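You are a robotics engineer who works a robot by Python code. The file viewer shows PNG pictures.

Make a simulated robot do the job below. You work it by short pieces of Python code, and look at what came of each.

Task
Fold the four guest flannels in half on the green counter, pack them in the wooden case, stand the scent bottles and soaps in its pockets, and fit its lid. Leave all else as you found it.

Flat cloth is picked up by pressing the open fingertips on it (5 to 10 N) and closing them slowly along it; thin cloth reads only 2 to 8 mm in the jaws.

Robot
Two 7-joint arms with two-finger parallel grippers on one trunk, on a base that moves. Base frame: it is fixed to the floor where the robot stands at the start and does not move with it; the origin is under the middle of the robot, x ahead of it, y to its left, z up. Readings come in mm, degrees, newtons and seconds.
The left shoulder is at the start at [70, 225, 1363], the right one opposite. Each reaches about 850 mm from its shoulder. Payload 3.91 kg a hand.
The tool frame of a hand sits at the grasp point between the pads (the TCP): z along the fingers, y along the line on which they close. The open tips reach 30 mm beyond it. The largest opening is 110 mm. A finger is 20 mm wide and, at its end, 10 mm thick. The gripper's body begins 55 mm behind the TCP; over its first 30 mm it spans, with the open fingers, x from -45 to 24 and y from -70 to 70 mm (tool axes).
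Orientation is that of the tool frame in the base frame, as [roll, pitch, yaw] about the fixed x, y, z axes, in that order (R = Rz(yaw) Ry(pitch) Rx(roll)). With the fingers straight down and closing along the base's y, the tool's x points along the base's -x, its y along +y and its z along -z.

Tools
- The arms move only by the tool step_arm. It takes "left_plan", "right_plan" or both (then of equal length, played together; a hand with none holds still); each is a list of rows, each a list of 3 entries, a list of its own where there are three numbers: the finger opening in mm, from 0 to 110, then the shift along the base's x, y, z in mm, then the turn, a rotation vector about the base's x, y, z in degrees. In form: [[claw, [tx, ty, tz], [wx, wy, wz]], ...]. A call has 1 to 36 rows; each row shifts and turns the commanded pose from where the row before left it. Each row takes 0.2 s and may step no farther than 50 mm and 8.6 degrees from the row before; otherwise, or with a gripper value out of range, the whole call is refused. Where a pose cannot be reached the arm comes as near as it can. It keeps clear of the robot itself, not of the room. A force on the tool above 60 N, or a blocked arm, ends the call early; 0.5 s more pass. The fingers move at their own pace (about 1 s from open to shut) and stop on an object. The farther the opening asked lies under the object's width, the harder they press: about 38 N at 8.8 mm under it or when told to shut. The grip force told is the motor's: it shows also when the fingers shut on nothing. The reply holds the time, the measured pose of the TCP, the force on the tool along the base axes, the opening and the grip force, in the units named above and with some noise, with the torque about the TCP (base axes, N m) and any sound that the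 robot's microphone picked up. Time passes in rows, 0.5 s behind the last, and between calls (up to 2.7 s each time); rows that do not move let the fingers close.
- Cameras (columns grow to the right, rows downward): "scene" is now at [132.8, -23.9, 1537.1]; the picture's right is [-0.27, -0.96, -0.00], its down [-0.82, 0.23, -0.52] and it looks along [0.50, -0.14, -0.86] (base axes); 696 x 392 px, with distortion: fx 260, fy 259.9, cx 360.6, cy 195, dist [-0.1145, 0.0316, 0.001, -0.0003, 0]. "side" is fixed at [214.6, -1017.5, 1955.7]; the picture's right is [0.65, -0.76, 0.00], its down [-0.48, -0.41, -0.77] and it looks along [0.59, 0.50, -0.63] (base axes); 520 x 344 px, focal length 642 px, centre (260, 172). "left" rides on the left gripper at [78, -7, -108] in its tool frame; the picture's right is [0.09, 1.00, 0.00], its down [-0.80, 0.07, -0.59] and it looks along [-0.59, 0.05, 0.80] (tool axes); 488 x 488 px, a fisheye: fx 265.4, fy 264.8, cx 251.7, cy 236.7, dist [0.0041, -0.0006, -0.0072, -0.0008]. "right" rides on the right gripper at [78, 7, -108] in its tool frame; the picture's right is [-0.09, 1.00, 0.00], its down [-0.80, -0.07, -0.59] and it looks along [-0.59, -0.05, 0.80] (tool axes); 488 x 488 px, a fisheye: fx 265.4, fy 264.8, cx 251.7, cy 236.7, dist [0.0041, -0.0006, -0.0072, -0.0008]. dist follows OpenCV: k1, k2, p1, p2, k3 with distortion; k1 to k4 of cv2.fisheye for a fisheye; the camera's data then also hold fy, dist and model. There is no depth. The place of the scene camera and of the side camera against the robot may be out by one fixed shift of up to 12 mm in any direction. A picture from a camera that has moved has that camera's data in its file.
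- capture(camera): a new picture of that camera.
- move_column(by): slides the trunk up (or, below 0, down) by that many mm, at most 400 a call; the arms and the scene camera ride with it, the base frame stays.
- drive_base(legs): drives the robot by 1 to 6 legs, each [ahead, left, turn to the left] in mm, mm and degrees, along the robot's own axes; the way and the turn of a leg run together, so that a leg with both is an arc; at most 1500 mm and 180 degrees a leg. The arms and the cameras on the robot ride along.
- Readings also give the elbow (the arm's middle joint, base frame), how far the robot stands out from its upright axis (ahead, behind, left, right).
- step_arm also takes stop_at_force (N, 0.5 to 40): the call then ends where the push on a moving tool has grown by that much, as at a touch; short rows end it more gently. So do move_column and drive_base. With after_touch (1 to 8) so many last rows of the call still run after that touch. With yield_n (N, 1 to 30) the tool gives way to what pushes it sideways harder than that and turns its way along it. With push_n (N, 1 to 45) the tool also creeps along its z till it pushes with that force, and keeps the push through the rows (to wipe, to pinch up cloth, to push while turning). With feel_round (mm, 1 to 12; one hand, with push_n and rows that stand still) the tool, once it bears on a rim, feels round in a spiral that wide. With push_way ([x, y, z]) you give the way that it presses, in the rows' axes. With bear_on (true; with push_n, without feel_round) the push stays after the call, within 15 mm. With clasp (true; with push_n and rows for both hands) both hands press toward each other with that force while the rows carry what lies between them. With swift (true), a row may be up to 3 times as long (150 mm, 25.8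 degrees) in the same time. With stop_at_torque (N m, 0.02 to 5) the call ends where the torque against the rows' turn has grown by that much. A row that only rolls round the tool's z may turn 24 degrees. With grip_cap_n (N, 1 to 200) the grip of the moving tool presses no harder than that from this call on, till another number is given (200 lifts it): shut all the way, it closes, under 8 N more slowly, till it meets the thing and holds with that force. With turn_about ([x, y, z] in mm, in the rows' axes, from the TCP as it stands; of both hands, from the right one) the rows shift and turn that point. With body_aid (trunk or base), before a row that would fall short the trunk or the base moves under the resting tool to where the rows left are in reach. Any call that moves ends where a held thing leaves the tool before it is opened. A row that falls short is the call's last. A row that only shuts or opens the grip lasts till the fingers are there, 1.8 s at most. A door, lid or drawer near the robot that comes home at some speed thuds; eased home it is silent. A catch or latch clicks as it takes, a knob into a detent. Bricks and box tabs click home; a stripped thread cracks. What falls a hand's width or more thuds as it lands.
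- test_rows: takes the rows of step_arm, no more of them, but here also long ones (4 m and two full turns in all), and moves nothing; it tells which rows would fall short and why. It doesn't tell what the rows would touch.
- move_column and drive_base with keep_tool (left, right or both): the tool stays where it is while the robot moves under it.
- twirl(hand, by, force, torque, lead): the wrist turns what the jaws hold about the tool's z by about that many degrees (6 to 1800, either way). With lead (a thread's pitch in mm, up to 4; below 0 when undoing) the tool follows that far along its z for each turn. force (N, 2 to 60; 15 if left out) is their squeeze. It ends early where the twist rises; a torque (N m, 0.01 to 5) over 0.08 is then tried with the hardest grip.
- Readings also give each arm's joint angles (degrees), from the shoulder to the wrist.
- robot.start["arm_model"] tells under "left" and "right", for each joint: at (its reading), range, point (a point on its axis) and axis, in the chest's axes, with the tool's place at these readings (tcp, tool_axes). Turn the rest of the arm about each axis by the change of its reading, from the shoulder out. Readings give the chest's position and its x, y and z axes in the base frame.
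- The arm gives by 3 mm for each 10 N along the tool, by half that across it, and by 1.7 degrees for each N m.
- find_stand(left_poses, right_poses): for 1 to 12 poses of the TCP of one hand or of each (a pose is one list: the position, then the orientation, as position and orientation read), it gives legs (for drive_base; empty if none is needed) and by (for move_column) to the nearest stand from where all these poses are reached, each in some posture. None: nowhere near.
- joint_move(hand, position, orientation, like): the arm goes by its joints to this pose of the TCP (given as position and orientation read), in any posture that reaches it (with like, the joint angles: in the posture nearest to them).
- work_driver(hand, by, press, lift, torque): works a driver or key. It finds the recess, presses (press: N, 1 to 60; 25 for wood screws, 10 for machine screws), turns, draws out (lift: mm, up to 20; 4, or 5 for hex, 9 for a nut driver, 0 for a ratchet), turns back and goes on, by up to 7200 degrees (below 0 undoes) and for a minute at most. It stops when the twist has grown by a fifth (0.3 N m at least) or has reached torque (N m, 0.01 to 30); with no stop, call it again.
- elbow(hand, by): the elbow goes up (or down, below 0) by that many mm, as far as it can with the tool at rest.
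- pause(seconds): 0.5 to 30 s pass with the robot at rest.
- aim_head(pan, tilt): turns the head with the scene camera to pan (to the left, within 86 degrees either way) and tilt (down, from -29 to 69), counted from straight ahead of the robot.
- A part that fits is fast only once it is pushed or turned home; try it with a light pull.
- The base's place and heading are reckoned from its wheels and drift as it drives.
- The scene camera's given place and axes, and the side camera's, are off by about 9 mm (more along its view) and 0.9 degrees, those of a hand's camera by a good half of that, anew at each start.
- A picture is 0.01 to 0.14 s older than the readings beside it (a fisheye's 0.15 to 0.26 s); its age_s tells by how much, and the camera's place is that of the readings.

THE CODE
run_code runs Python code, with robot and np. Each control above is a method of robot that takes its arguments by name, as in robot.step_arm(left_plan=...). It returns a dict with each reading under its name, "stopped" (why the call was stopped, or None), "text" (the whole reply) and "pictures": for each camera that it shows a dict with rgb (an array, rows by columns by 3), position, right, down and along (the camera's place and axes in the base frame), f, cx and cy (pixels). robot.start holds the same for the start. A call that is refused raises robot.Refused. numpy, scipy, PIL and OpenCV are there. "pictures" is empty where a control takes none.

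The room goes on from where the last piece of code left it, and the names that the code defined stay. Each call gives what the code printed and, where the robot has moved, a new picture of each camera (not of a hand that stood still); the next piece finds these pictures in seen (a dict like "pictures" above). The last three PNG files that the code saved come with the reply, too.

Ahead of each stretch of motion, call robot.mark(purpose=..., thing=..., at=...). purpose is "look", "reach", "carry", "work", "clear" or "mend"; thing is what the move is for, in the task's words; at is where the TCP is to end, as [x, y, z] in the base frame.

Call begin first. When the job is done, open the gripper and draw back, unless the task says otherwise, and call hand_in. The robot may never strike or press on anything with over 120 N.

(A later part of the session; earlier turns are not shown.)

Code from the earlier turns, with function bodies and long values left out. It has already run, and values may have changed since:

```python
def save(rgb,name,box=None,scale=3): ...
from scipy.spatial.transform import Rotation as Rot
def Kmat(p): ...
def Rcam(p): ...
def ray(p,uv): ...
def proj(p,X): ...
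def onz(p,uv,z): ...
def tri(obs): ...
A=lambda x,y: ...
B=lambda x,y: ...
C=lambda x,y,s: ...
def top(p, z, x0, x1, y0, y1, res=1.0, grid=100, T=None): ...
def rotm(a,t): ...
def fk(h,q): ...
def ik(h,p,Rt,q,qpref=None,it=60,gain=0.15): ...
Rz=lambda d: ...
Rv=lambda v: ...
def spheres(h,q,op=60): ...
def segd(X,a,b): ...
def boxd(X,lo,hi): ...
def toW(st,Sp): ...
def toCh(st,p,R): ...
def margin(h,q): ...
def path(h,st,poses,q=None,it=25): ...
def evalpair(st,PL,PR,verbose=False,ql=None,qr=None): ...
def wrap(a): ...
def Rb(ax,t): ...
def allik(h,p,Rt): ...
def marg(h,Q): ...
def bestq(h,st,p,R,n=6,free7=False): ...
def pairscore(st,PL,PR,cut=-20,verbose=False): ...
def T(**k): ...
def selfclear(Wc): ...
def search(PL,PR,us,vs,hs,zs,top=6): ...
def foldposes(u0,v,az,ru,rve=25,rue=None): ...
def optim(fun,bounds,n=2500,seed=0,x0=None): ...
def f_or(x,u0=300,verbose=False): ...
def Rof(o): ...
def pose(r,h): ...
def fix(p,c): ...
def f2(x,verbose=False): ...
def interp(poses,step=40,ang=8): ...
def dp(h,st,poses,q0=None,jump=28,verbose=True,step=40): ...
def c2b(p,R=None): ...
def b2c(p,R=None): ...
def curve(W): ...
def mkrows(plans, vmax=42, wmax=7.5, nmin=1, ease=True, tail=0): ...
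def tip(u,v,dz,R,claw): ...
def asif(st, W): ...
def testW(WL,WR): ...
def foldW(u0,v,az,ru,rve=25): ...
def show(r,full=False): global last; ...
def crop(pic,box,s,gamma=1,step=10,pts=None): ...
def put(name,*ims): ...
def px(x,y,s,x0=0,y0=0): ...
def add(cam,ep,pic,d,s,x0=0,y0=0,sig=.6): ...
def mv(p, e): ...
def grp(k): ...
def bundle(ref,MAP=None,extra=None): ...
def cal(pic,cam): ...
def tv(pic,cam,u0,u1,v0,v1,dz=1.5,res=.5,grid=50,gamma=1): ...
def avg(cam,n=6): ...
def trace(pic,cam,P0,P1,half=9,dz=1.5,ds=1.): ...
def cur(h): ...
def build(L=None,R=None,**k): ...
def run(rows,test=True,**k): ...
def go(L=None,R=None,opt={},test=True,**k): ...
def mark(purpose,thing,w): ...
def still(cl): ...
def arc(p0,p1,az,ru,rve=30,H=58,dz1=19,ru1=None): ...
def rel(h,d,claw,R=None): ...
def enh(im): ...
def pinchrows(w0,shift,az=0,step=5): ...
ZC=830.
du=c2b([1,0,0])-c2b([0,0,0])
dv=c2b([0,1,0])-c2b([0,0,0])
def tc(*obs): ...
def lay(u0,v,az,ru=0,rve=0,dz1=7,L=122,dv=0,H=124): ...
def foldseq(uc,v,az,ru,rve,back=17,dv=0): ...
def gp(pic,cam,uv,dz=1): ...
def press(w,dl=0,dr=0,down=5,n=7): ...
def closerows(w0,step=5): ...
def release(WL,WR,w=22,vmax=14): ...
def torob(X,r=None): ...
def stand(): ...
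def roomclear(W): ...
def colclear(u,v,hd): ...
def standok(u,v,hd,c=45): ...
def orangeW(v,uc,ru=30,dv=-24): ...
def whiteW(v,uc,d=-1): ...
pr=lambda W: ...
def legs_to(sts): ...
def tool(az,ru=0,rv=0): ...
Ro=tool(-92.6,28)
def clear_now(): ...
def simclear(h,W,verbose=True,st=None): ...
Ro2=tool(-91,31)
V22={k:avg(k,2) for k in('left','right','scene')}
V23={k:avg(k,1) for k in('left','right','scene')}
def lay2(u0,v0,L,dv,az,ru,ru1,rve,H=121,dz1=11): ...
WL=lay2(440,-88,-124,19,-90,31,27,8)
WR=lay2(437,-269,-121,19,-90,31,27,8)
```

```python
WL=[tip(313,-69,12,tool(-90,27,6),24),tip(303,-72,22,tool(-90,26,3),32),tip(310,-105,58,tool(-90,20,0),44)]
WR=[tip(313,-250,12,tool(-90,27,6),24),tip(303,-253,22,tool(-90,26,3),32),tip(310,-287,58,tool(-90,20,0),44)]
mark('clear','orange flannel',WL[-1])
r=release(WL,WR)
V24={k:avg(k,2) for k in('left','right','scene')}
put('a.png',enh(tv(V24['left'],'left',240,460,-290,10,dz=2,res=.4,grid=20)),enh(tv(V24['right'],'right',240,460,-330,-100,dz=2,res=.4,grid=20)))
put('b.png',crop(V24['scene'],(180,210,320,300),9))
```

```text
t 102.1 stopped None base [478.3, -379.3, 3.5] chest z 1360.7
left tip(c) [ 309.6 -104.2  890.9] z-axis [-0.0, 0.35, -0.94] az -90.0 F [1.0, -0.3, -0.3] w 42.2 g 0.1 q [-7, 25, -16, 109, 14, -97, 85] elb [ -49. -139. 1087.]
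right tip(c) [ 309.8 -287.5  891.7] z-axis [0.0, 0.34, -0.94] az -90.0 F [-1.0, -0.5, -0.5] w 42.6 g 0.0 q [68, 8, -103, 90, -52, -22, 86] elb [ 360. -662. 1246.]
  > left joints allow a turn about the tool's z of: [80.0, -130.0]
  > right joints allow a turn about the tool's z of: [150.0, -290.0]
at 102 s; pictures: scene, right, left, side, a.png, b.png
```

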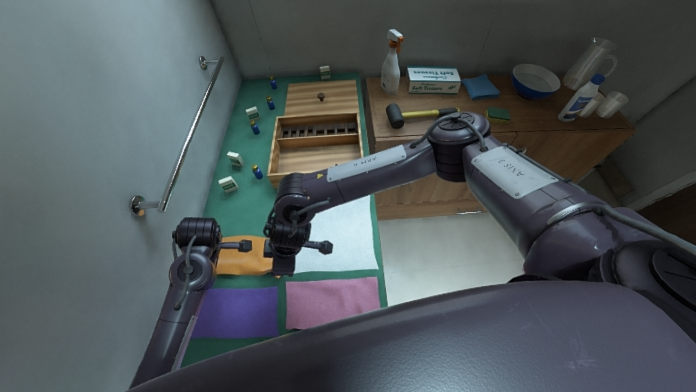

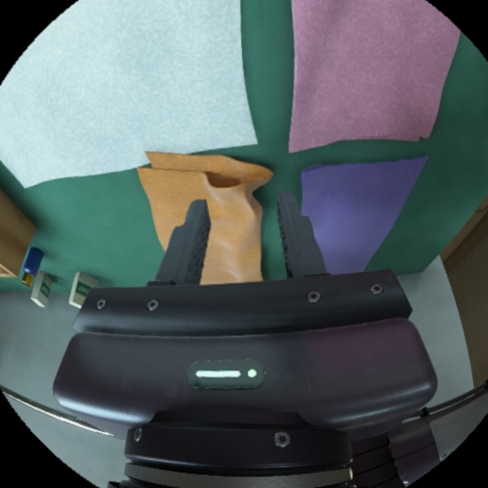

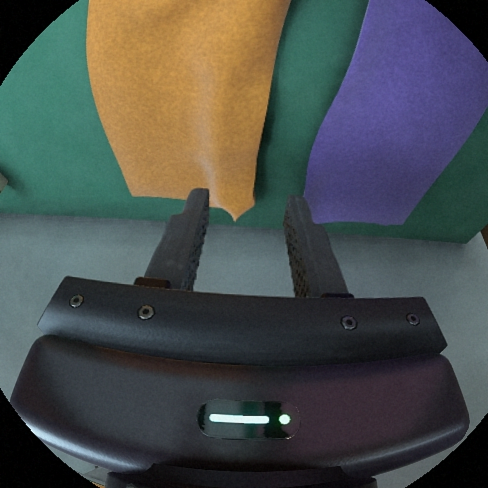

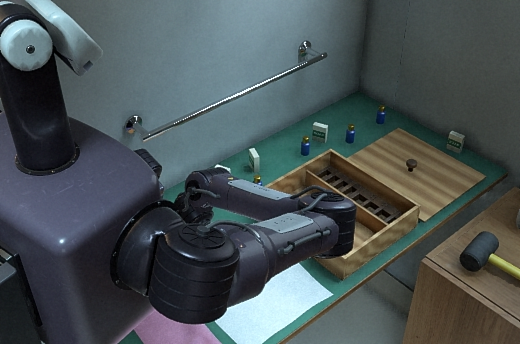

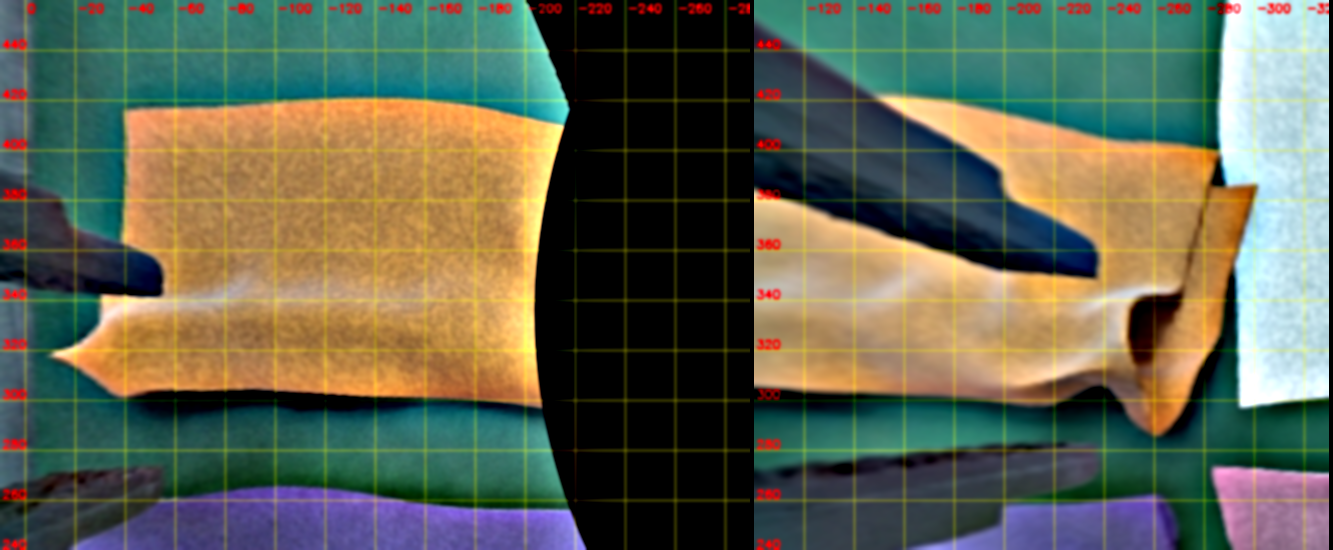

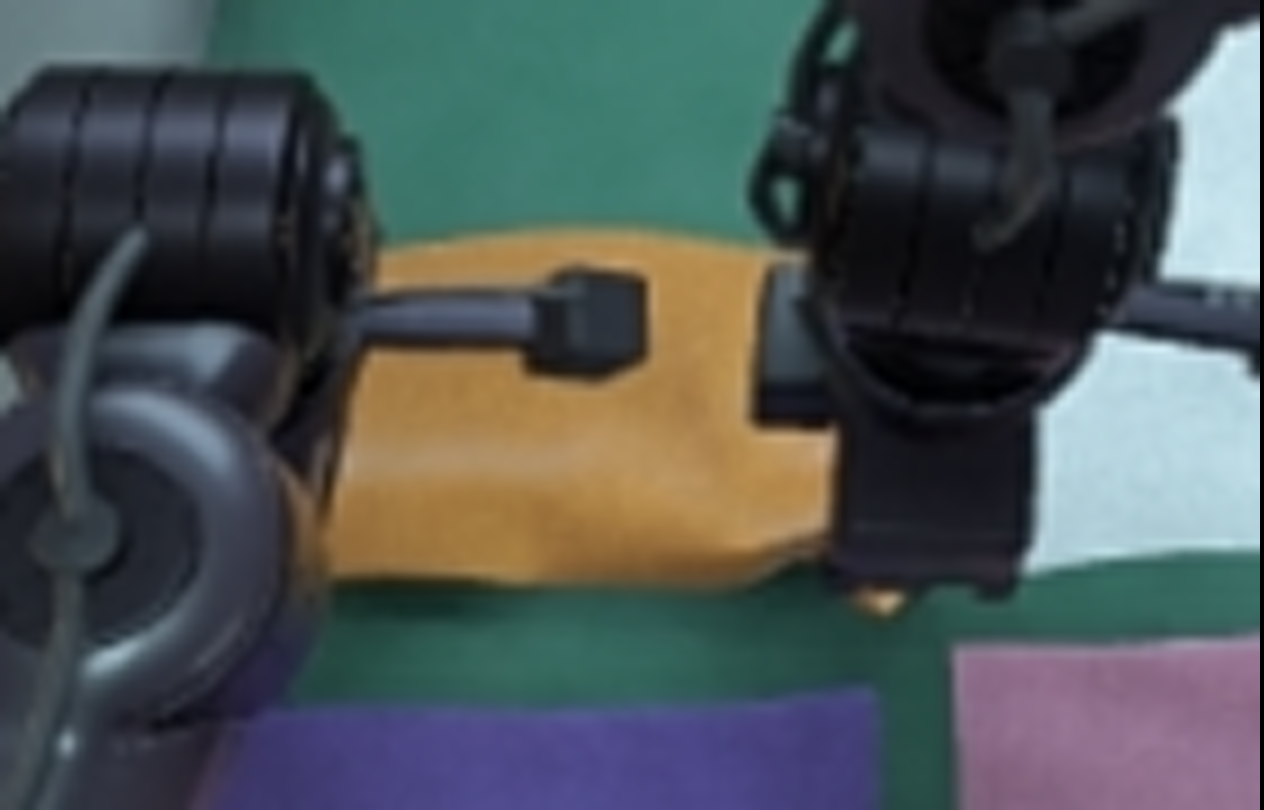

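```python
R15=tool(-90,15)
WL=[tip(316,-72,42,R15,52),tip(317,-62,30,R15,52),tip(317,-61,4.5,R15,52)]
WR=[tip(316,-254,42,R15,58),tip(318,-243,32,R15,58),tip(318,-242,4.5,R15,58)]
simclear('left',WL)
mark('mend','orange flannel',WL[-1])
r=go(WL,WR,vmax=16,tail=1)
A1={k:avg(k,1) for k in('left','right')}
r=go([tip(335,-61,4.5,R15,10)],[tip(337,-242,4.5,R15,10)],nmin=7,ease=False,tail=2)
A2={k:avg(k,1) for k in('left','right')}
put('a.png',enh(crop(A1['left'],(60,20,400,280),2.5)),enh(crop(A2['left'],(60,20,400,280),2.5)))
put('b.png',enh(crop(A1['right'],(80,110,340,290),3.3)),enh(crop(A2['right'],(80,110,340,290),3.3)))
```

```text
left wall,rail,back,counter [ 39.  28. 844.  85.] err 0.0 q [ -5.  15.  -3.  95.  11. -87.  72.]
rows 7
t 103.8 stopped None base [478.3, -379.3, 3.5] chest z 1360.7
left tip(c) [317.2 -61.5 836.6] z-axis [-0.0, 0.26, -0.96] az -90.1 F [1.7, 0.6, 0.5] w 52.2 g 0.1 q [-7, 15, -3, 97, 11, -88, 72] elb [ -39. -183. 1071.]
right tip(c) [ 318.3 -242.6  836.5] z-axis [-0.0, 0.26, -0.97] az -90.0 F [-0.3, -0.9, -1.2] w 57.6 g 0.1 q [64, -7, -107, 66, -52, -16, 81] elb [ 331. -587. 1228.]
  > left joints allow a turn about the tool's z of: [360.0, -180.0]
  > right joints allow a turn about the tool's z of: [140.0, -110.0]
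rows 9
t 105.7 stopped None base [478.3, -379.3, 3.5] chest z 1360.7
left tip(c) [334.6 -61.5 837.2] z-axis [-0.0, 0.26, -0.97] az -90.0 F [1.3, -0.2, 0.4] w 9.6 g 0.2 q [-3, 15, -4, 94, 11, -88, 72] elb [ -22. -183. 1070.]
right tip(c) [ 336.6 -241.9  837.5] z-axis [0.0, 0.26, -0.97] az -90.0 F [-1.3, -0.7, -0.7] w 10.2 g 0.9 q [65, -7, -106, 64, -52, -14, 79] elb [ 332. -586. 1231.]
  > left joints allow a turn about the tool's z of: [360.0, -180.0]
  > right joints allow a turn about the tool's z of: [140.0, -120.0]
at 106 s; pictures: scene, right, left, side, a.png, b.png
```

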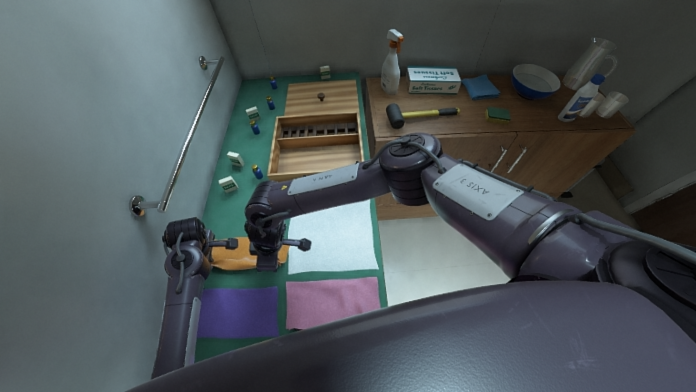

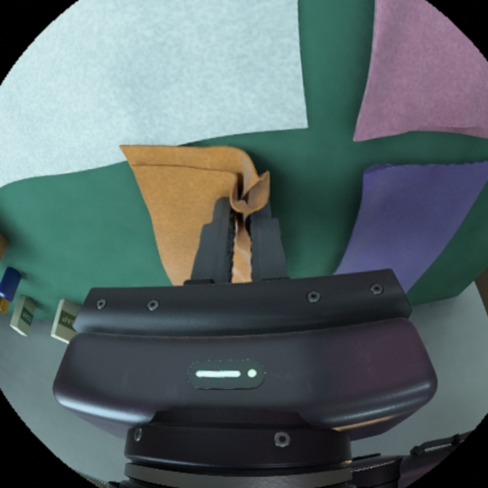

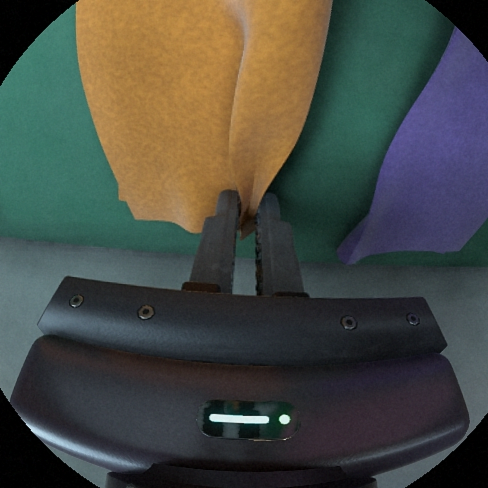

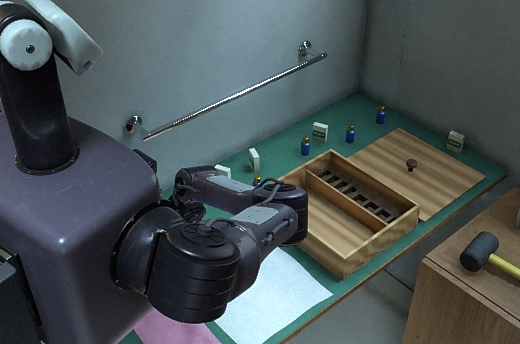

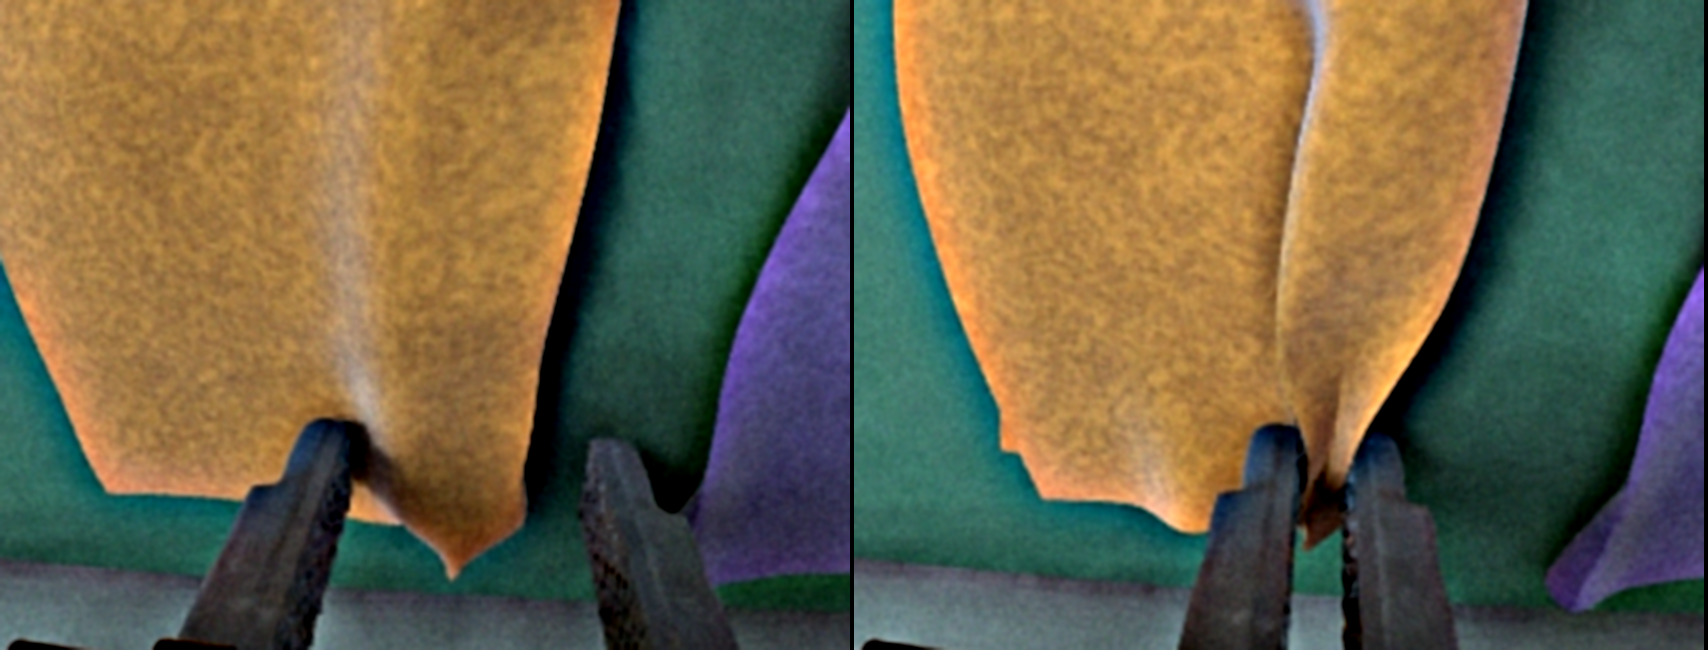

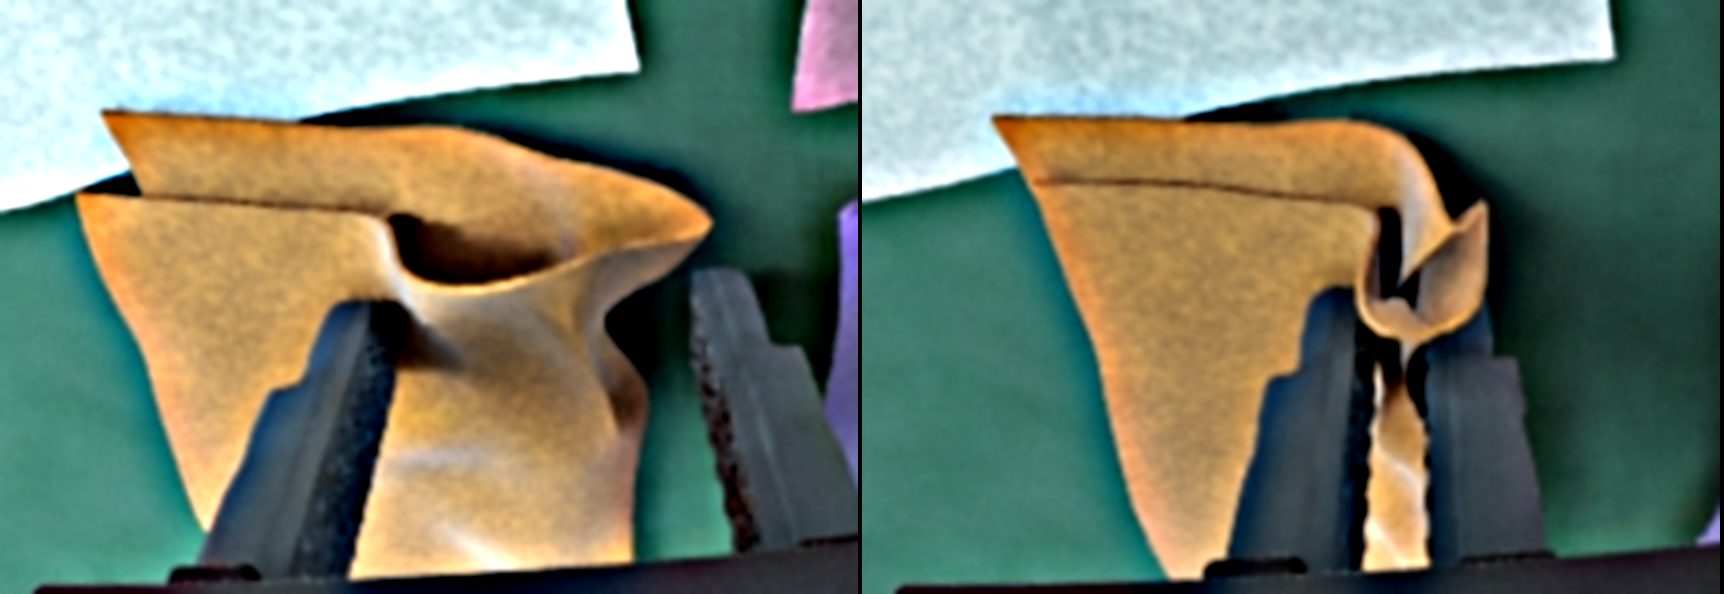

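```python
r=go([tip(355,-61,4.5,tool(-90,20),10)],[tip(359,-242,4.5,tool(-90,20),10)],nmin=4,ease=False)
Rs=tool(-90,21,-5)
WL=[tip(354,-64,8,tool(-90,21),26),tip(356,-78,46,tool(-90,23),26),tip(382,-86,44,tool(-90,23,-4),6),tip(386,-86,9,Rs,5)]
WR=[tip(358,-245,8,tool(-90,21),26),tip(360,-256,46,tool(-90,23),26),tip(382,-262,44,tool(-90,23,-4),6),tip(386,-262,9,Rs,5)]
simclear('left',WL)
rows=build(WL,WR,vmax=16)
for k in rows:rows[k]=still([24])+[[max(24,r_[0]) if i<4 else r_[0]]+r_[1:] for i,r_ in enumerate(rows[k])]+still([5])
print(T(**rows))
A1={k:avg(k,1) for k in('left','right','scene')}
put('a.png',enh(tv(A1['left'],'left',240,460,-290,10,dz=2,res=.4,grid=20)),enh(tv(A1['right'],'right',240,460,-330,-100,dz=2,res=.4,grid=20)))
```

```text
rows 4
t 107.1 stopped None base [478.3, -379.3, 3.5] chest z 1360.7
left tip(c) [354.9 -60.5 838.4] z-axis [-0.0, 0.34, -0.94] az -89.9 F [0.1, -0.7, -0.1] w 9.5 g 0.0 q [1, 20, -13, 91, 14, -87, 78] elb [  -5. -158. 1077.]
right tip(c) [ 358.8 -242.   838.2] z-axis [0.0, 0.35, -0.94] az -89.9 F [-1.2, 0.3, 0.0] w 10.2 g 1.0 q [65, -3, -106, 66, -46, -13, 75] elb [ 339. -609. 1229.]
  > left joints allow a turn about the tool's z of: [360.0, -170.0]
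  > right joints allow a turn about the tool's z of: [160.0, -280.0]
left wall,rail,back,counter [ 48.  25. 766.  81.] err 0.0 q [ 13.  18. -22.  79.  15. -93.  81.]
every row is in reach
at 107 s; pictures: scene, right, left, side, a.png
```

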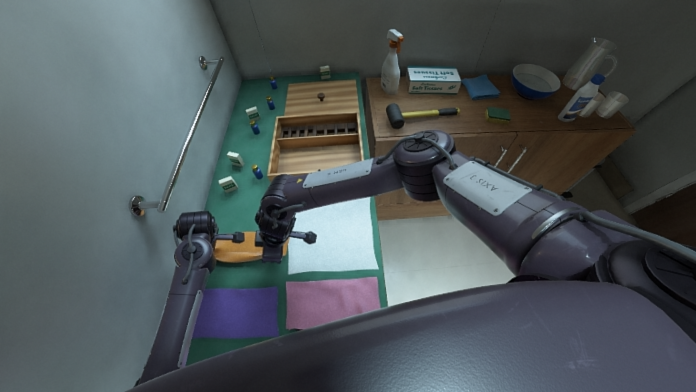

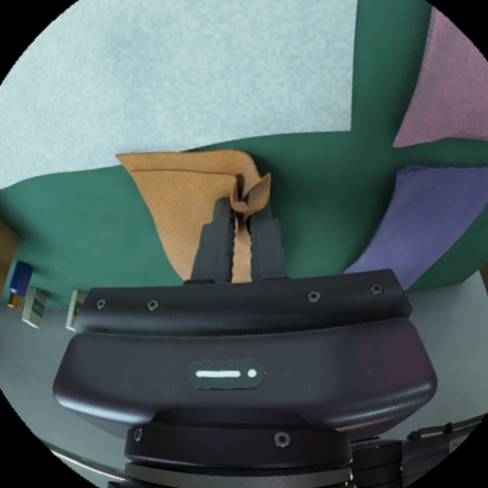

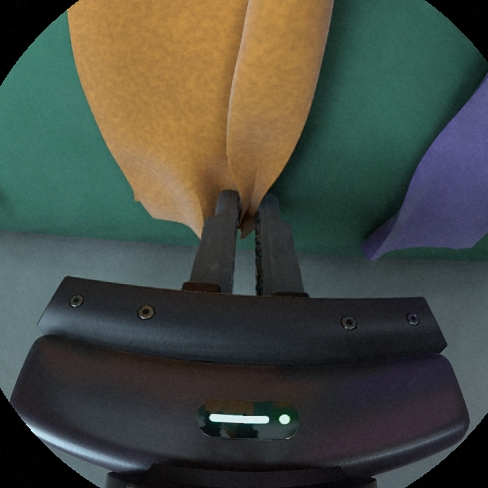

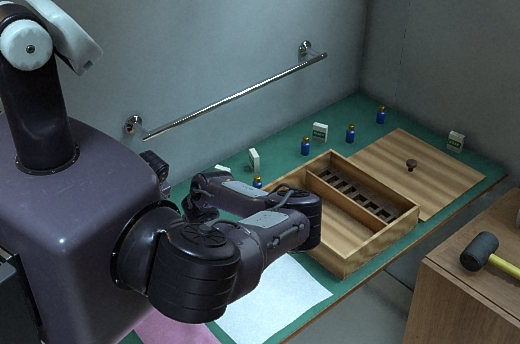

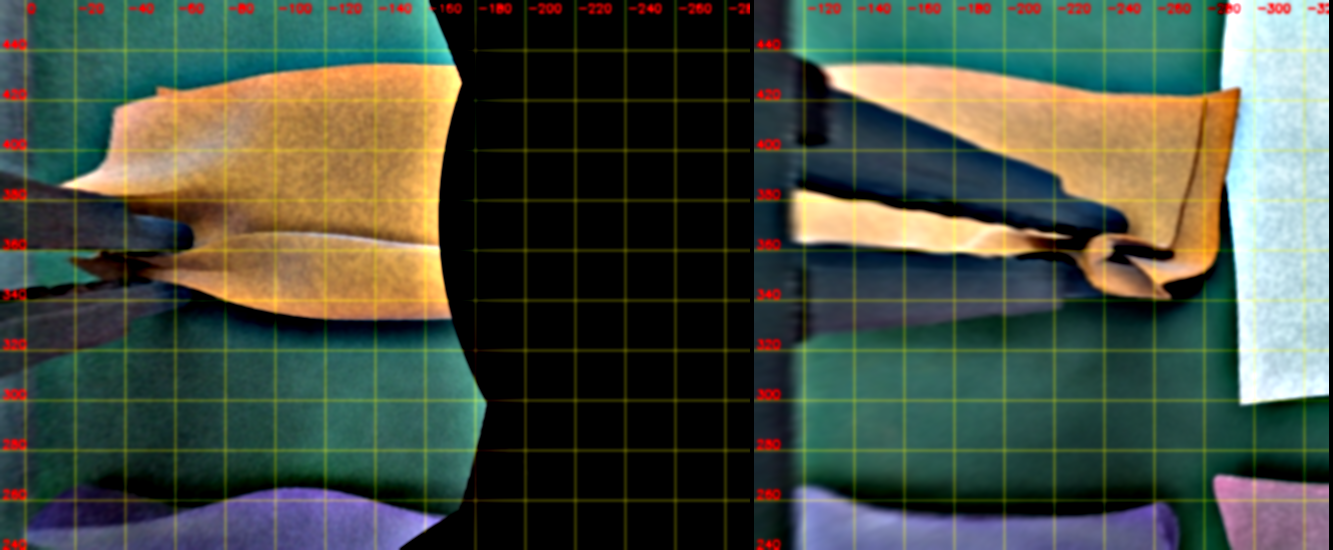

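```python
WL=[tip(349,-63,8,tool(-90,21),24),tip(350,-78,48,tool(-90,24),24),tip(392,-88,42,tool(-90,24,-4),6),tip(398,-88,8,Rs,5)]
WR=[tip(353,-244,8,tool(-90,21),24),tip(354,-256,48,tool(-90,24),24),tip(392,-262,42,tool(-90,24,-4),6),tip(397,-262,8,Rs,5)]
simclear('left',WL)
rows=build(WL,WR,vmax=16)
for k in rows:rows[k]=still([22])+[[max(22,r_[0]) if i<4 else r_[0]]+r_[1:] for i,r_ in enumerate(rows[k])]+still([5])
r=run(rows);print(clear_now())
A1={k:avg(k,1) for k in('left','right','scene')}
put('a.png',enh(tv(A1['left'],'left',240,460,-290,10,dz=2,res=.4,grid=20)),enh(tv(A1['right'],'right',240,460,-330,-100,dz=2,res=.4,grid=20)))
```

```text
left wall,rail,back,counter [ 48.  25. 754.  80.] err 0.0 q [ 15.  17. -23.  76.  15. -92.  81.]
t 110.4 stopped None base [478.3, -379.3, 3.5] chest z 1362.3
left tip(c) [398.1 -89.1 841.4] z-axis [-0.08, 0.36, -0.93] az -90.0 F [1.8, 0.5, 0.1] w 7.0 g 0.1 q [13, 18, -23, 80, 15, -93, 82] elb [  56. -158. 1086.]
right tip(c) [ 397.1 -261.8  841.3] z-axis [-0.09, 0.36, -0.93] az -90.1 F [-1.1, -0.8, -0.1] w 6.4 g 0.1 q [66, -1, -104, 58, -47, -1, 68] elb [ 345. -618. 1237.]
  > left joints allow a turn about the tool's z of: [340.0, -150.0]
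  > right joints allow a turn about the tool's z of: [160.0, -280.0]
{'left': [80.0, 52.0, 764.0, 85.0], 'right': [252.0, 215.0, 764.0, 84.0]}
at 110 s; pictures: scene, right, left, side, a.png
```

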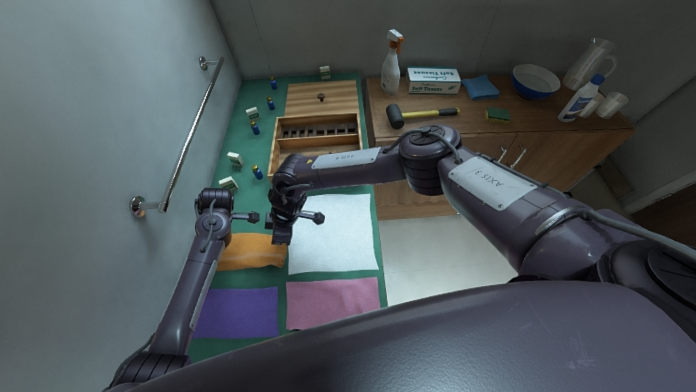

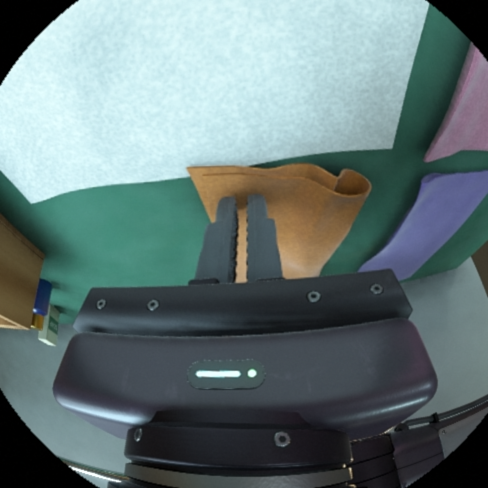

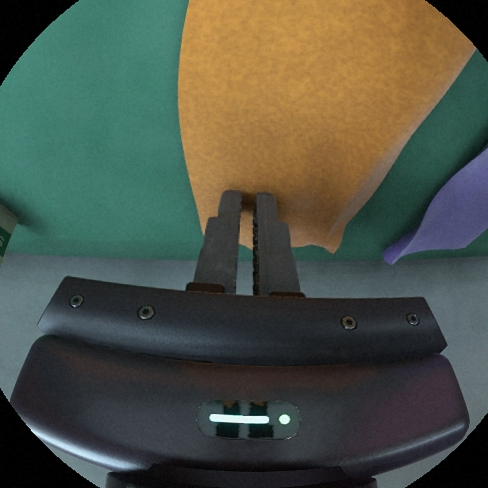

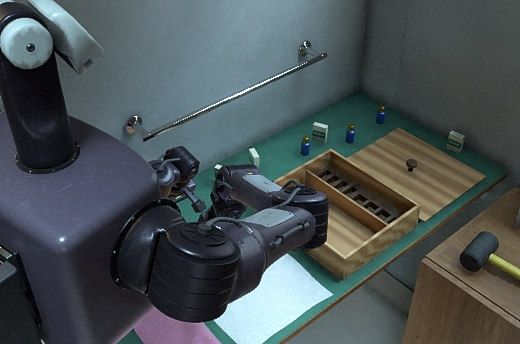

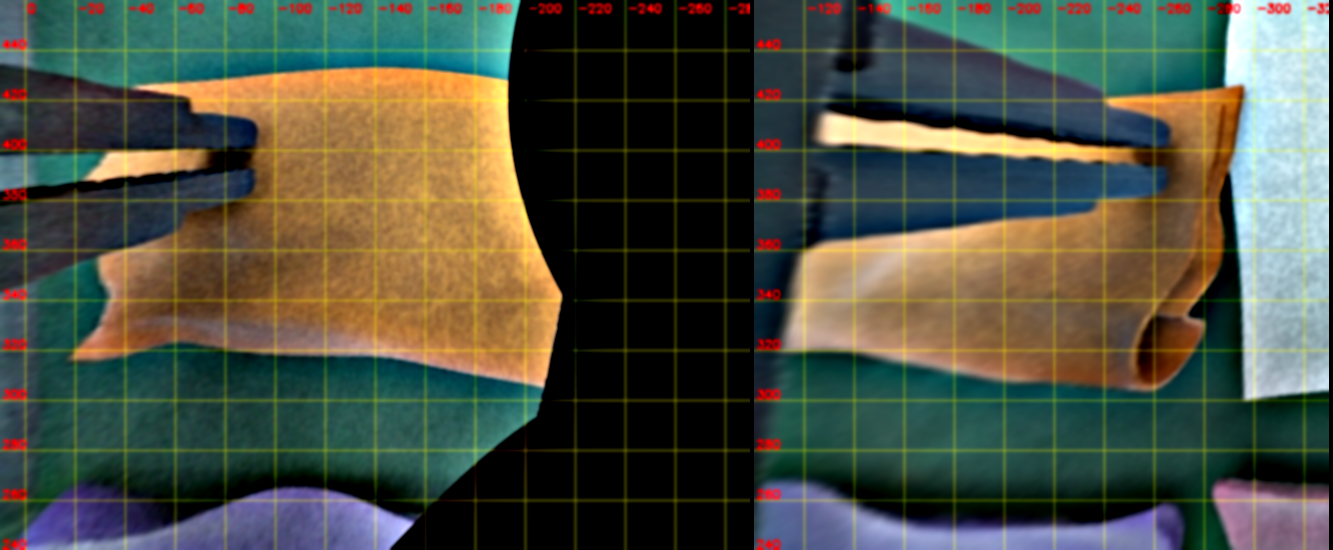

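```python
r=press(6,0,0,down=5,n=5)
w=(dv*(-3/12.)).round(4).tolist()
print(Rot.from_matrix(tool(-90,21,-2)@tool(-90,21,-5).T).as_rotvec(degrees=True))
wv=c2b(Rot.from_matrix(tool(-90,21,-2)@tool(-90,21,-5).T).as_rotvec(degrees=True))-c2b([0,0,0])
pl=[[6+7.5*(i+1),(-du*3.85).round(3).tolist(),(wv/12).round(4).tolist()] for i in range(12)]+still([96]*2)
r=run(dict(left_plan=pl,right_plan=pl),test=False,push_n=5,push_way=[0,0,-1])
A1={k:avg(k,1) for k in('left','right','scene')}
put('a.png',enh(tv(A1['left'],'left',240,460,-290,10,dz=2,res=.4,grid=20)),enh(tv(A1['right'],'right',240,460,-330,-100,dz=2,res=.4,grid=20)))
```

```text
t 111.8 stopped None base [478.3, -379.3, 3.5] chest z 1362.3
left tip(c) [397.8 -89.3 836.5] z-axis [-0.08, 0.36, -0.93] az -89.9 F [0.7, -0.3, 6.1] w 4.8 g 0.1 q [14, 17, -23, 78, 15, -92, 82] elb [  58. -159. 1086.]
right tip(c) [ 397.5 -261.6  836.6] z-axis [-0.08, 0.36, -0.93] az -90.1 F [-1.3, -2.2, 4.1] w 6.2 g 0.0 q [66, -2, -105, 57, -47, -1, 68] elb [ 343. -615. 1234.]
  > left joints allow a turn about the tool's z of: [360.0, -170.0]
  > right joints allow a turn about the tool's z of: [160.0, -270.0]
[ 0.  -2.8 -1.1]
t 114.8 stopped None base [478.4, -379.3, 3.5] chest z 1362.4
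left tip(c) [356.2 -89.1 836.8] z-axis [-0.02, 0.36, -0.93] az -89.4 F [5.4, -0.5, 5.6] w 96.2 g 1.2 q [3, 21, -21, 90, 17, -90, 82] elb [   3. -152. 1081.]
right tip(c) [ 355.1 -261.2  837.1] z-axis [-0.02, 0.36, -0.93] az -89.9 F [2.0, -1.2, 4.6] w 96.5 g 1.0 q [64, 2, -105, 70, -45, -13, 73] elb [ 344. -634. 1225.]
  > left joints allow a turn about the tool's z of: [340.0, -150.0]
  > right joints allow a turn about the tool's z of: [160.0, -280.0]
at 115 s; pictures: scene, right, left, side, a.png
```

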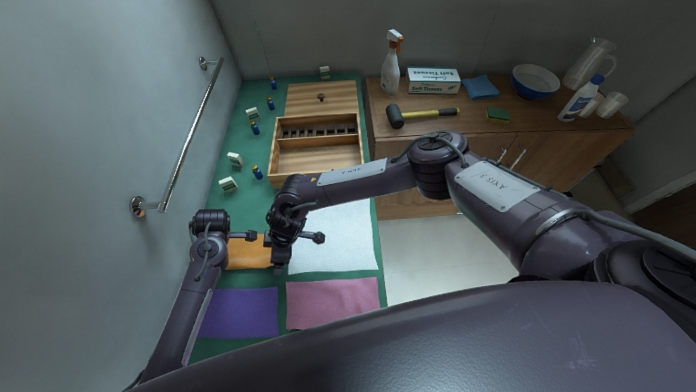

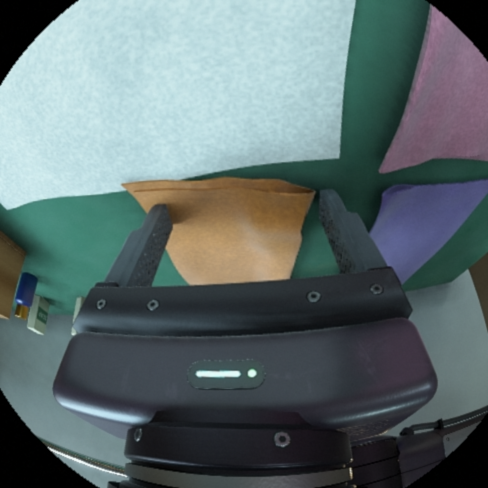

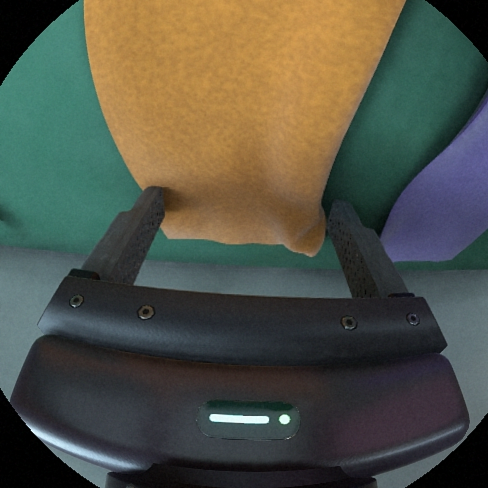

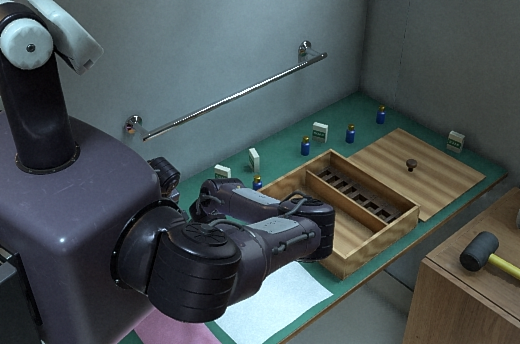

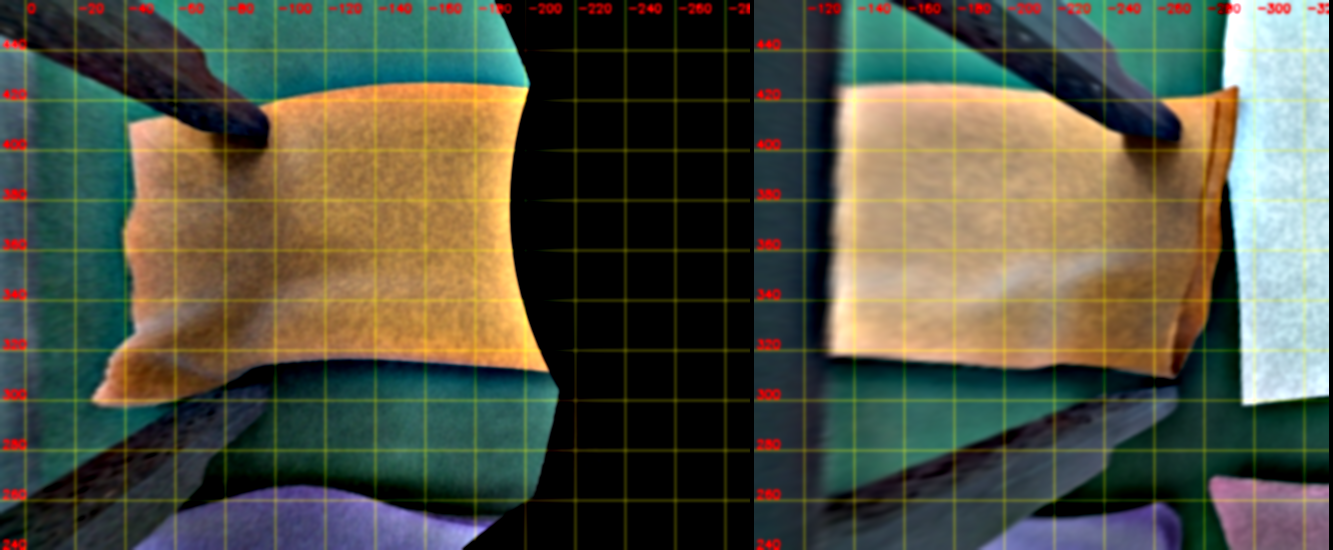

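```python
Rw=tool(-90.4)
WL=[tip(358,-97,30,tool(-90,21,-1),90),tip(385,-200,55,tool(-90,11),66),tip(416,-312,38,tool(-90.4,2),52),tip(420.7,-329,6,Rw,52)]
WR=[tip(357,-272,30,tool(-90,21,-1),90),tip(384,-381,55,tool(-90,11),66),tip(415,-494,38,tool(-90.4,2),52),tip(419.4,-511,6,Rw,52)]
WL2=[tip(440,-329,60,Rw,0),tip(462,-329,121,Rw,0)]+lay(462,-329,-90,0,15,dz1=9,L=-122,H=121)
WR2=[tip(440,-511,60,Rw,0),tip(462,-511,121,Rw,0)]+lay(462,-511,-90,0,15,dz1=9,L=-122,H=121)
print(T(**build(WL+WL2,WR+WR2,vmax=45))[:300])
mark('reach','white flannel',WL[-1])
r=go(WL,WR,vmax=36,tail=1)
if r:r=press(52,0,0,down=4)
```

```text
every row is in reach
rows 11
t 118.1 stopped None base [478.3, -379.3, 3.5] chest z 1361.4
left tip(c) [ 417.8 -328.2  833.4] z-axis [-0.0, 0.0, -1.0] az -90.6 F [1.2, 1.7, 0.7] w 52.2 g 0.0 q [9, -4, -25, 81, 20, -91, 83] elb [  62. -273. 1070.]
right tip(c) [ 417.7 -510.7  834.4] z-axis [-0.01, -0.0, -1.0] az -90.6 F [-0.7, -1.1, -1.6] w 52.3 g 0.2 q [72, 26, -109, 86, -61, -14, 71] elb [ 363. -757. 1267.]
  > left joints allow a turn about the tool's z of: [360.0, -70.0]
  > right joints allow a turn about the tool's z of: [110.0, -260.0]
t 119.5 stopped None base [478.3, -379.3, 3.5] chest z 1361.2
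left tip(c) [ 417.9 -328.4  831.5] z-axis [-0.0, 0.0, -1.0] az -90.6 F [-0.6, 0.9, 6.5] w 52.1 g 0.1 q [10, -4, -24, 80, 20, -90, 83] elb [  64. -273. 1070.]
right tip(c) [ 417.9 -510.8  831.6] z-axis [-0.0, -0.0, -1.0] az -90.7 F [-0.8, -2.0, 6.1] w 52.3 g 0.0 q [71, 26, -110, 85, -61, -14, 71] elb [ 363. -755. 1265.]
  > left joints allow a turn about the tool's z of: [360.0, -60.0]
  > right joints allow a turn about the tool's z of: [120.0, -260.0]
at 120 s; pictures: scene, right, left, side
```

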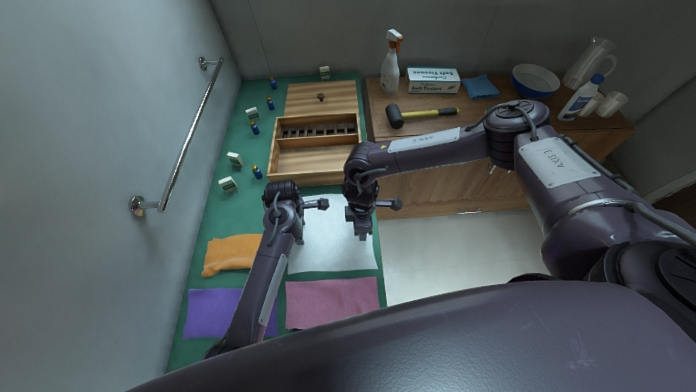

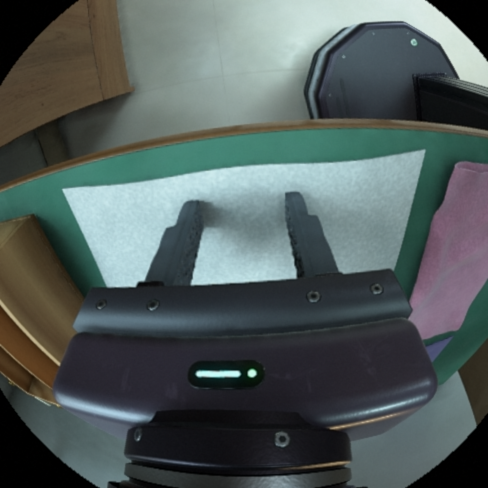

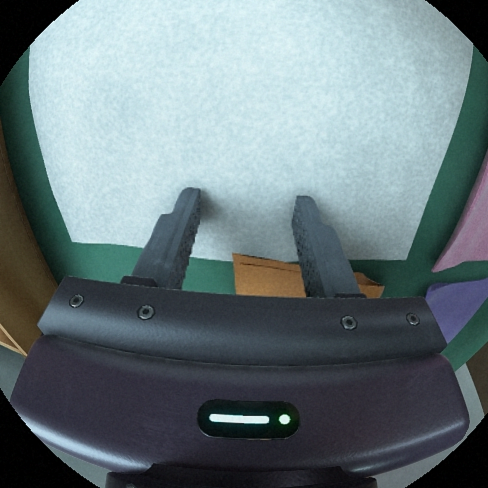

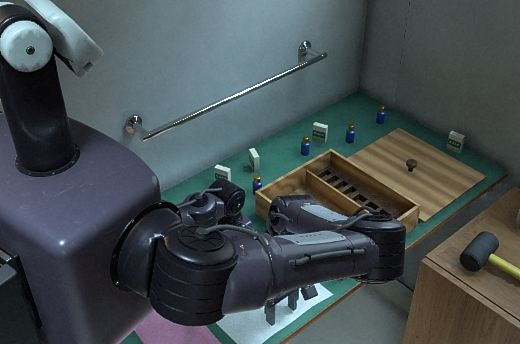

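```python
V25=dict(seen)
print(gp(V25['left'],'left',[(72,242),(407,260)]),gp(V25['right'],'right',[(62,189),(426,149)]))
robot.mark(purpose='work',thing='white flannel',at=c2b([462,-420,ZC+151]).round().tolist())
r=run(dict(left_plan=closerows(52,4),right_plan=closerows(52,4)),test=False,push_n=7,push_way=[0,0,-1])
A1={k:avg(k,1) for k in('left','right')}
put('a.png',crop(A1['left'],(0,0,488,300),1.6),crop(A1['right'],(0,0,488,300),1.6))
if min(r['left_gripper_width'],r['right_gripper_width'])>1.5:
    r=go([tip(432,-329,60,Rw,0),tip(462,-329,123,Rw,0)],[tip(432,-511.4,60,Rw,0),tip(462,-511.4,123,Rw,0)],vmax=22,tail=2)
```

```text
[[ 544.9 -292.7]
 [ 296.7 -294.2]] [[ 543.  -545.3]
 [ 295.5 -546.5]]
t 129.7 stopped None base [478.3, -379.3, 3.5] chest z 1361.4
left tip(c) [ 419.1 -328.4  831.5] z-axis [-0.01, -0.0, -1.0] az -90.8 F [1.8, 0.8, 7.8] w 2.2 g 36.4 q [10, -4, -24, 80, 20, -91, 82] elb [  65. -274. 1071.]
right tip(c) [ 419.2 -509.8  831.5] z-axis [-0.01, 0.0, -1.0] az -90.6 F [2.5, 0.4, 6.8] w 2.4 g 15.3 q [71, 26, -109, 85, -61, -14, 70] elb [ 363. -755. 1265.]
  > left joints allow a turn about the tool's z of: [360.0, -60.0]
  > right joints allow a turn about the tool's z of: [120.0, -260.0]
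rows 9
t 132.5 stopped None base [478.3, -379.3, 3.5] chest z 1361.4
left tip(c) [ 460.9 -329.1  949.7] z-axis [-0.0, 0.0, -1.0] az -90.3 F [0.0, -0.4, -0.2] w 2.2 g 36.7 q [21, -4, -27, 86, 21, -107, 84] elb [ 117. -259. 1089.]
right tip(c) [ 460.4 -512.4  949.4] z-axis [-0.01, -0.01, -1.0] az -90.1 F [-0.3, 1.7, 0.0] w 2.4 g 15.5 q [85, 30, -105, 91, -73, -5, 74] elb [ 374. -771. 1332.]
  > left joints allow a turn about the tool's z of: [60.0, -120.0]
  > right joints allow a turn about the tool's z of: [100.0, -260.0]
at 133 s; pictures: scene, right, left, side, a.png
```

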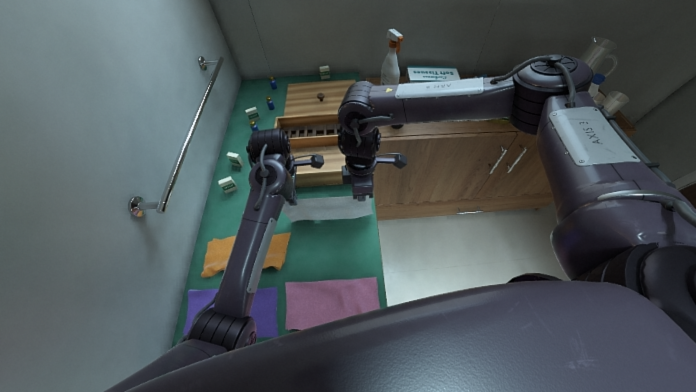

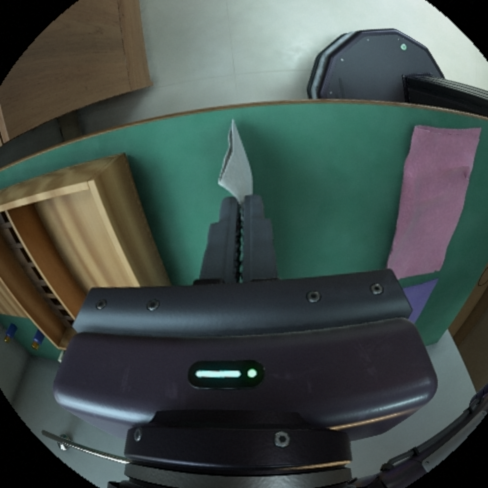

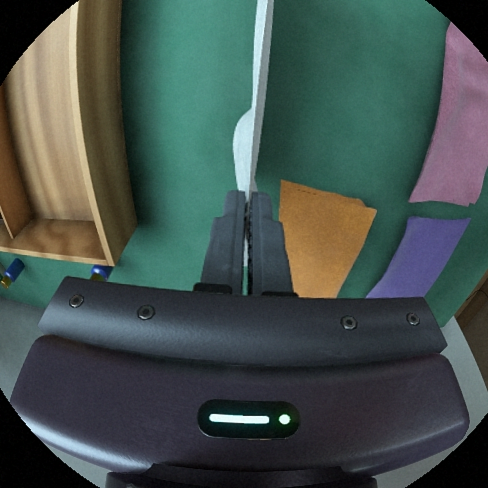

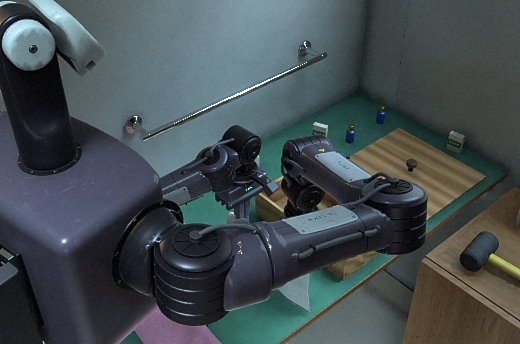

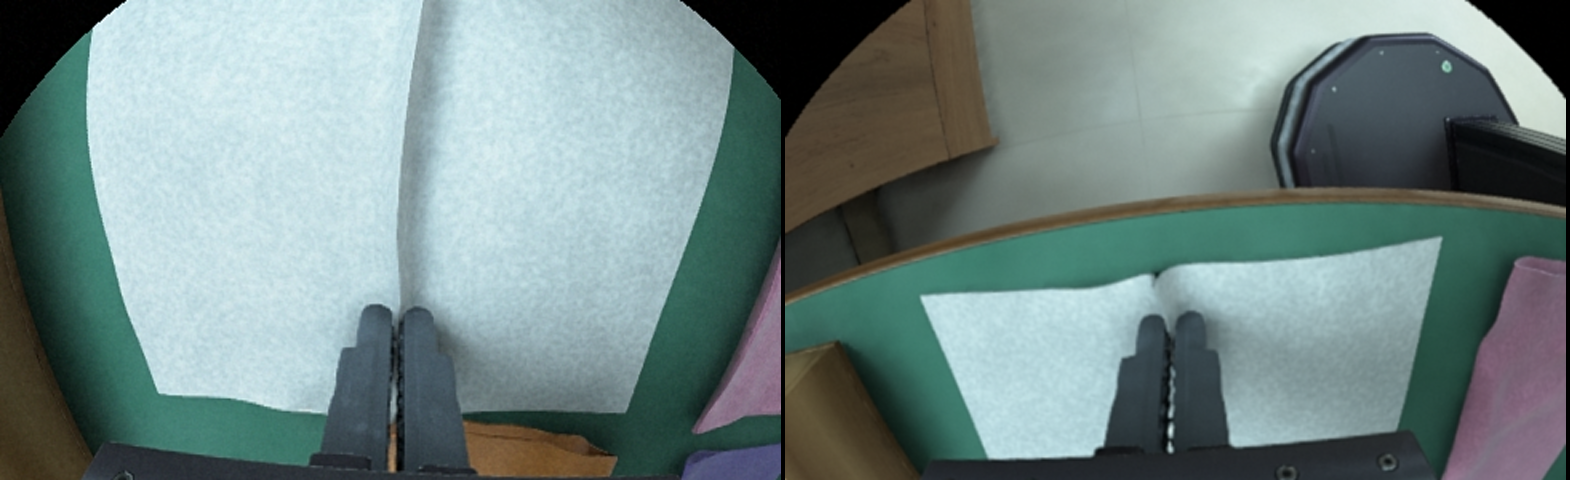

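```python
WL=lay(461,-330,-90,0,16,dz1=11,L=-123,H=120);WR=lay(461,-512,-90,0,16,dz1=11,L=-123,H=120)
r=go(WL,WR,vmax=20,tail=1)
A0={k:avg(k,1) for k in('left','right')}
WL=[tip(334,-330,12,tool(-90,0,13),22),tip(321,-330,17,tool(-90,0,9),26),tip(312,-330,46,tool(-90,0,3),30)]
WR=[tip(334,-512,12,tool(-90,0,13),22),tip(321,-512,17,tool(-90,0,9),26),tip(312,-512,46,tool(-90,0,3),30)]
mark('clear','white flannel',WL[-1])
r=release(WL,WR,w=20)
V26={k:avg(k,2) for k in('left','right','scene')}
put('a.png',enh(tv(V26['left'],'left',130,470,-480,-240,dz=2,res=.4,grid=20)),enh(tv(V26['right'],'right',130,470,-570,-380,dz=2,res=.4,grid=20)))
put('b.png',crop(V26['scene'],(170,190,410,350),6))
```

```text
rows 11
t 135.3 stopped None base [478.3, -379.3, 3.5] chest z 1362.1
left tip(c) [ 337.7 -329.7  841.2] z-axis [0.28, 0.0, -0.96] az -90.0 F [1.4, 0.7, -0.2] w 2.2 g 36.6 q [-14, 7, -31, 107, 25, -74, 84] elb [ -69. -242. 1068.]
right tip(c) [ 337.5 -512.   841.1] z-axis [0.28, 0.0, -0.96] az -89.9 F [0.6, 0.4, -1.0] w 2.4 g 15.6 q [70, 26, -117, 108, -59, -44, 90] elb [ 359. -759. 1257.]
  > left joints allow a turn about the tool's z of: [360.0, -60.0]
  > right joints allow a turn about the tool's z of: [290.0, -280.0]
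t 137.9 stopped None base [478.3, -379.3, 3.5] chest z 1362.1
left tip(c) [ 312.9 -329.8  875.4] z-axis [0.06, -0.0, -1.0] az -90.0 F [1.7, 1.2, -0.6] w 30.1 g 0.1 q [-7, 10, -34, 110, 27, -95, 86] elb [ -39. -223. 1065.]
right tip(c) [ 312.1 -512.   876.2] z-axis [0.06, -0.0, -1.0] az -90.3 F [-0.4, 0.1, -1.4] w 30.4 g 0.0 q [72, 30, -110, 111, -68, -28, 92] elb [ 361. -773. 1273.]
  > left joints allow a turn about the tool's z of: [100.0, -120.0]
  > right joints allow a turn about the tool's z of: [90.0, -280.0]
at 138 s; pictures: scene, right, left, side, a.png, b.png
```

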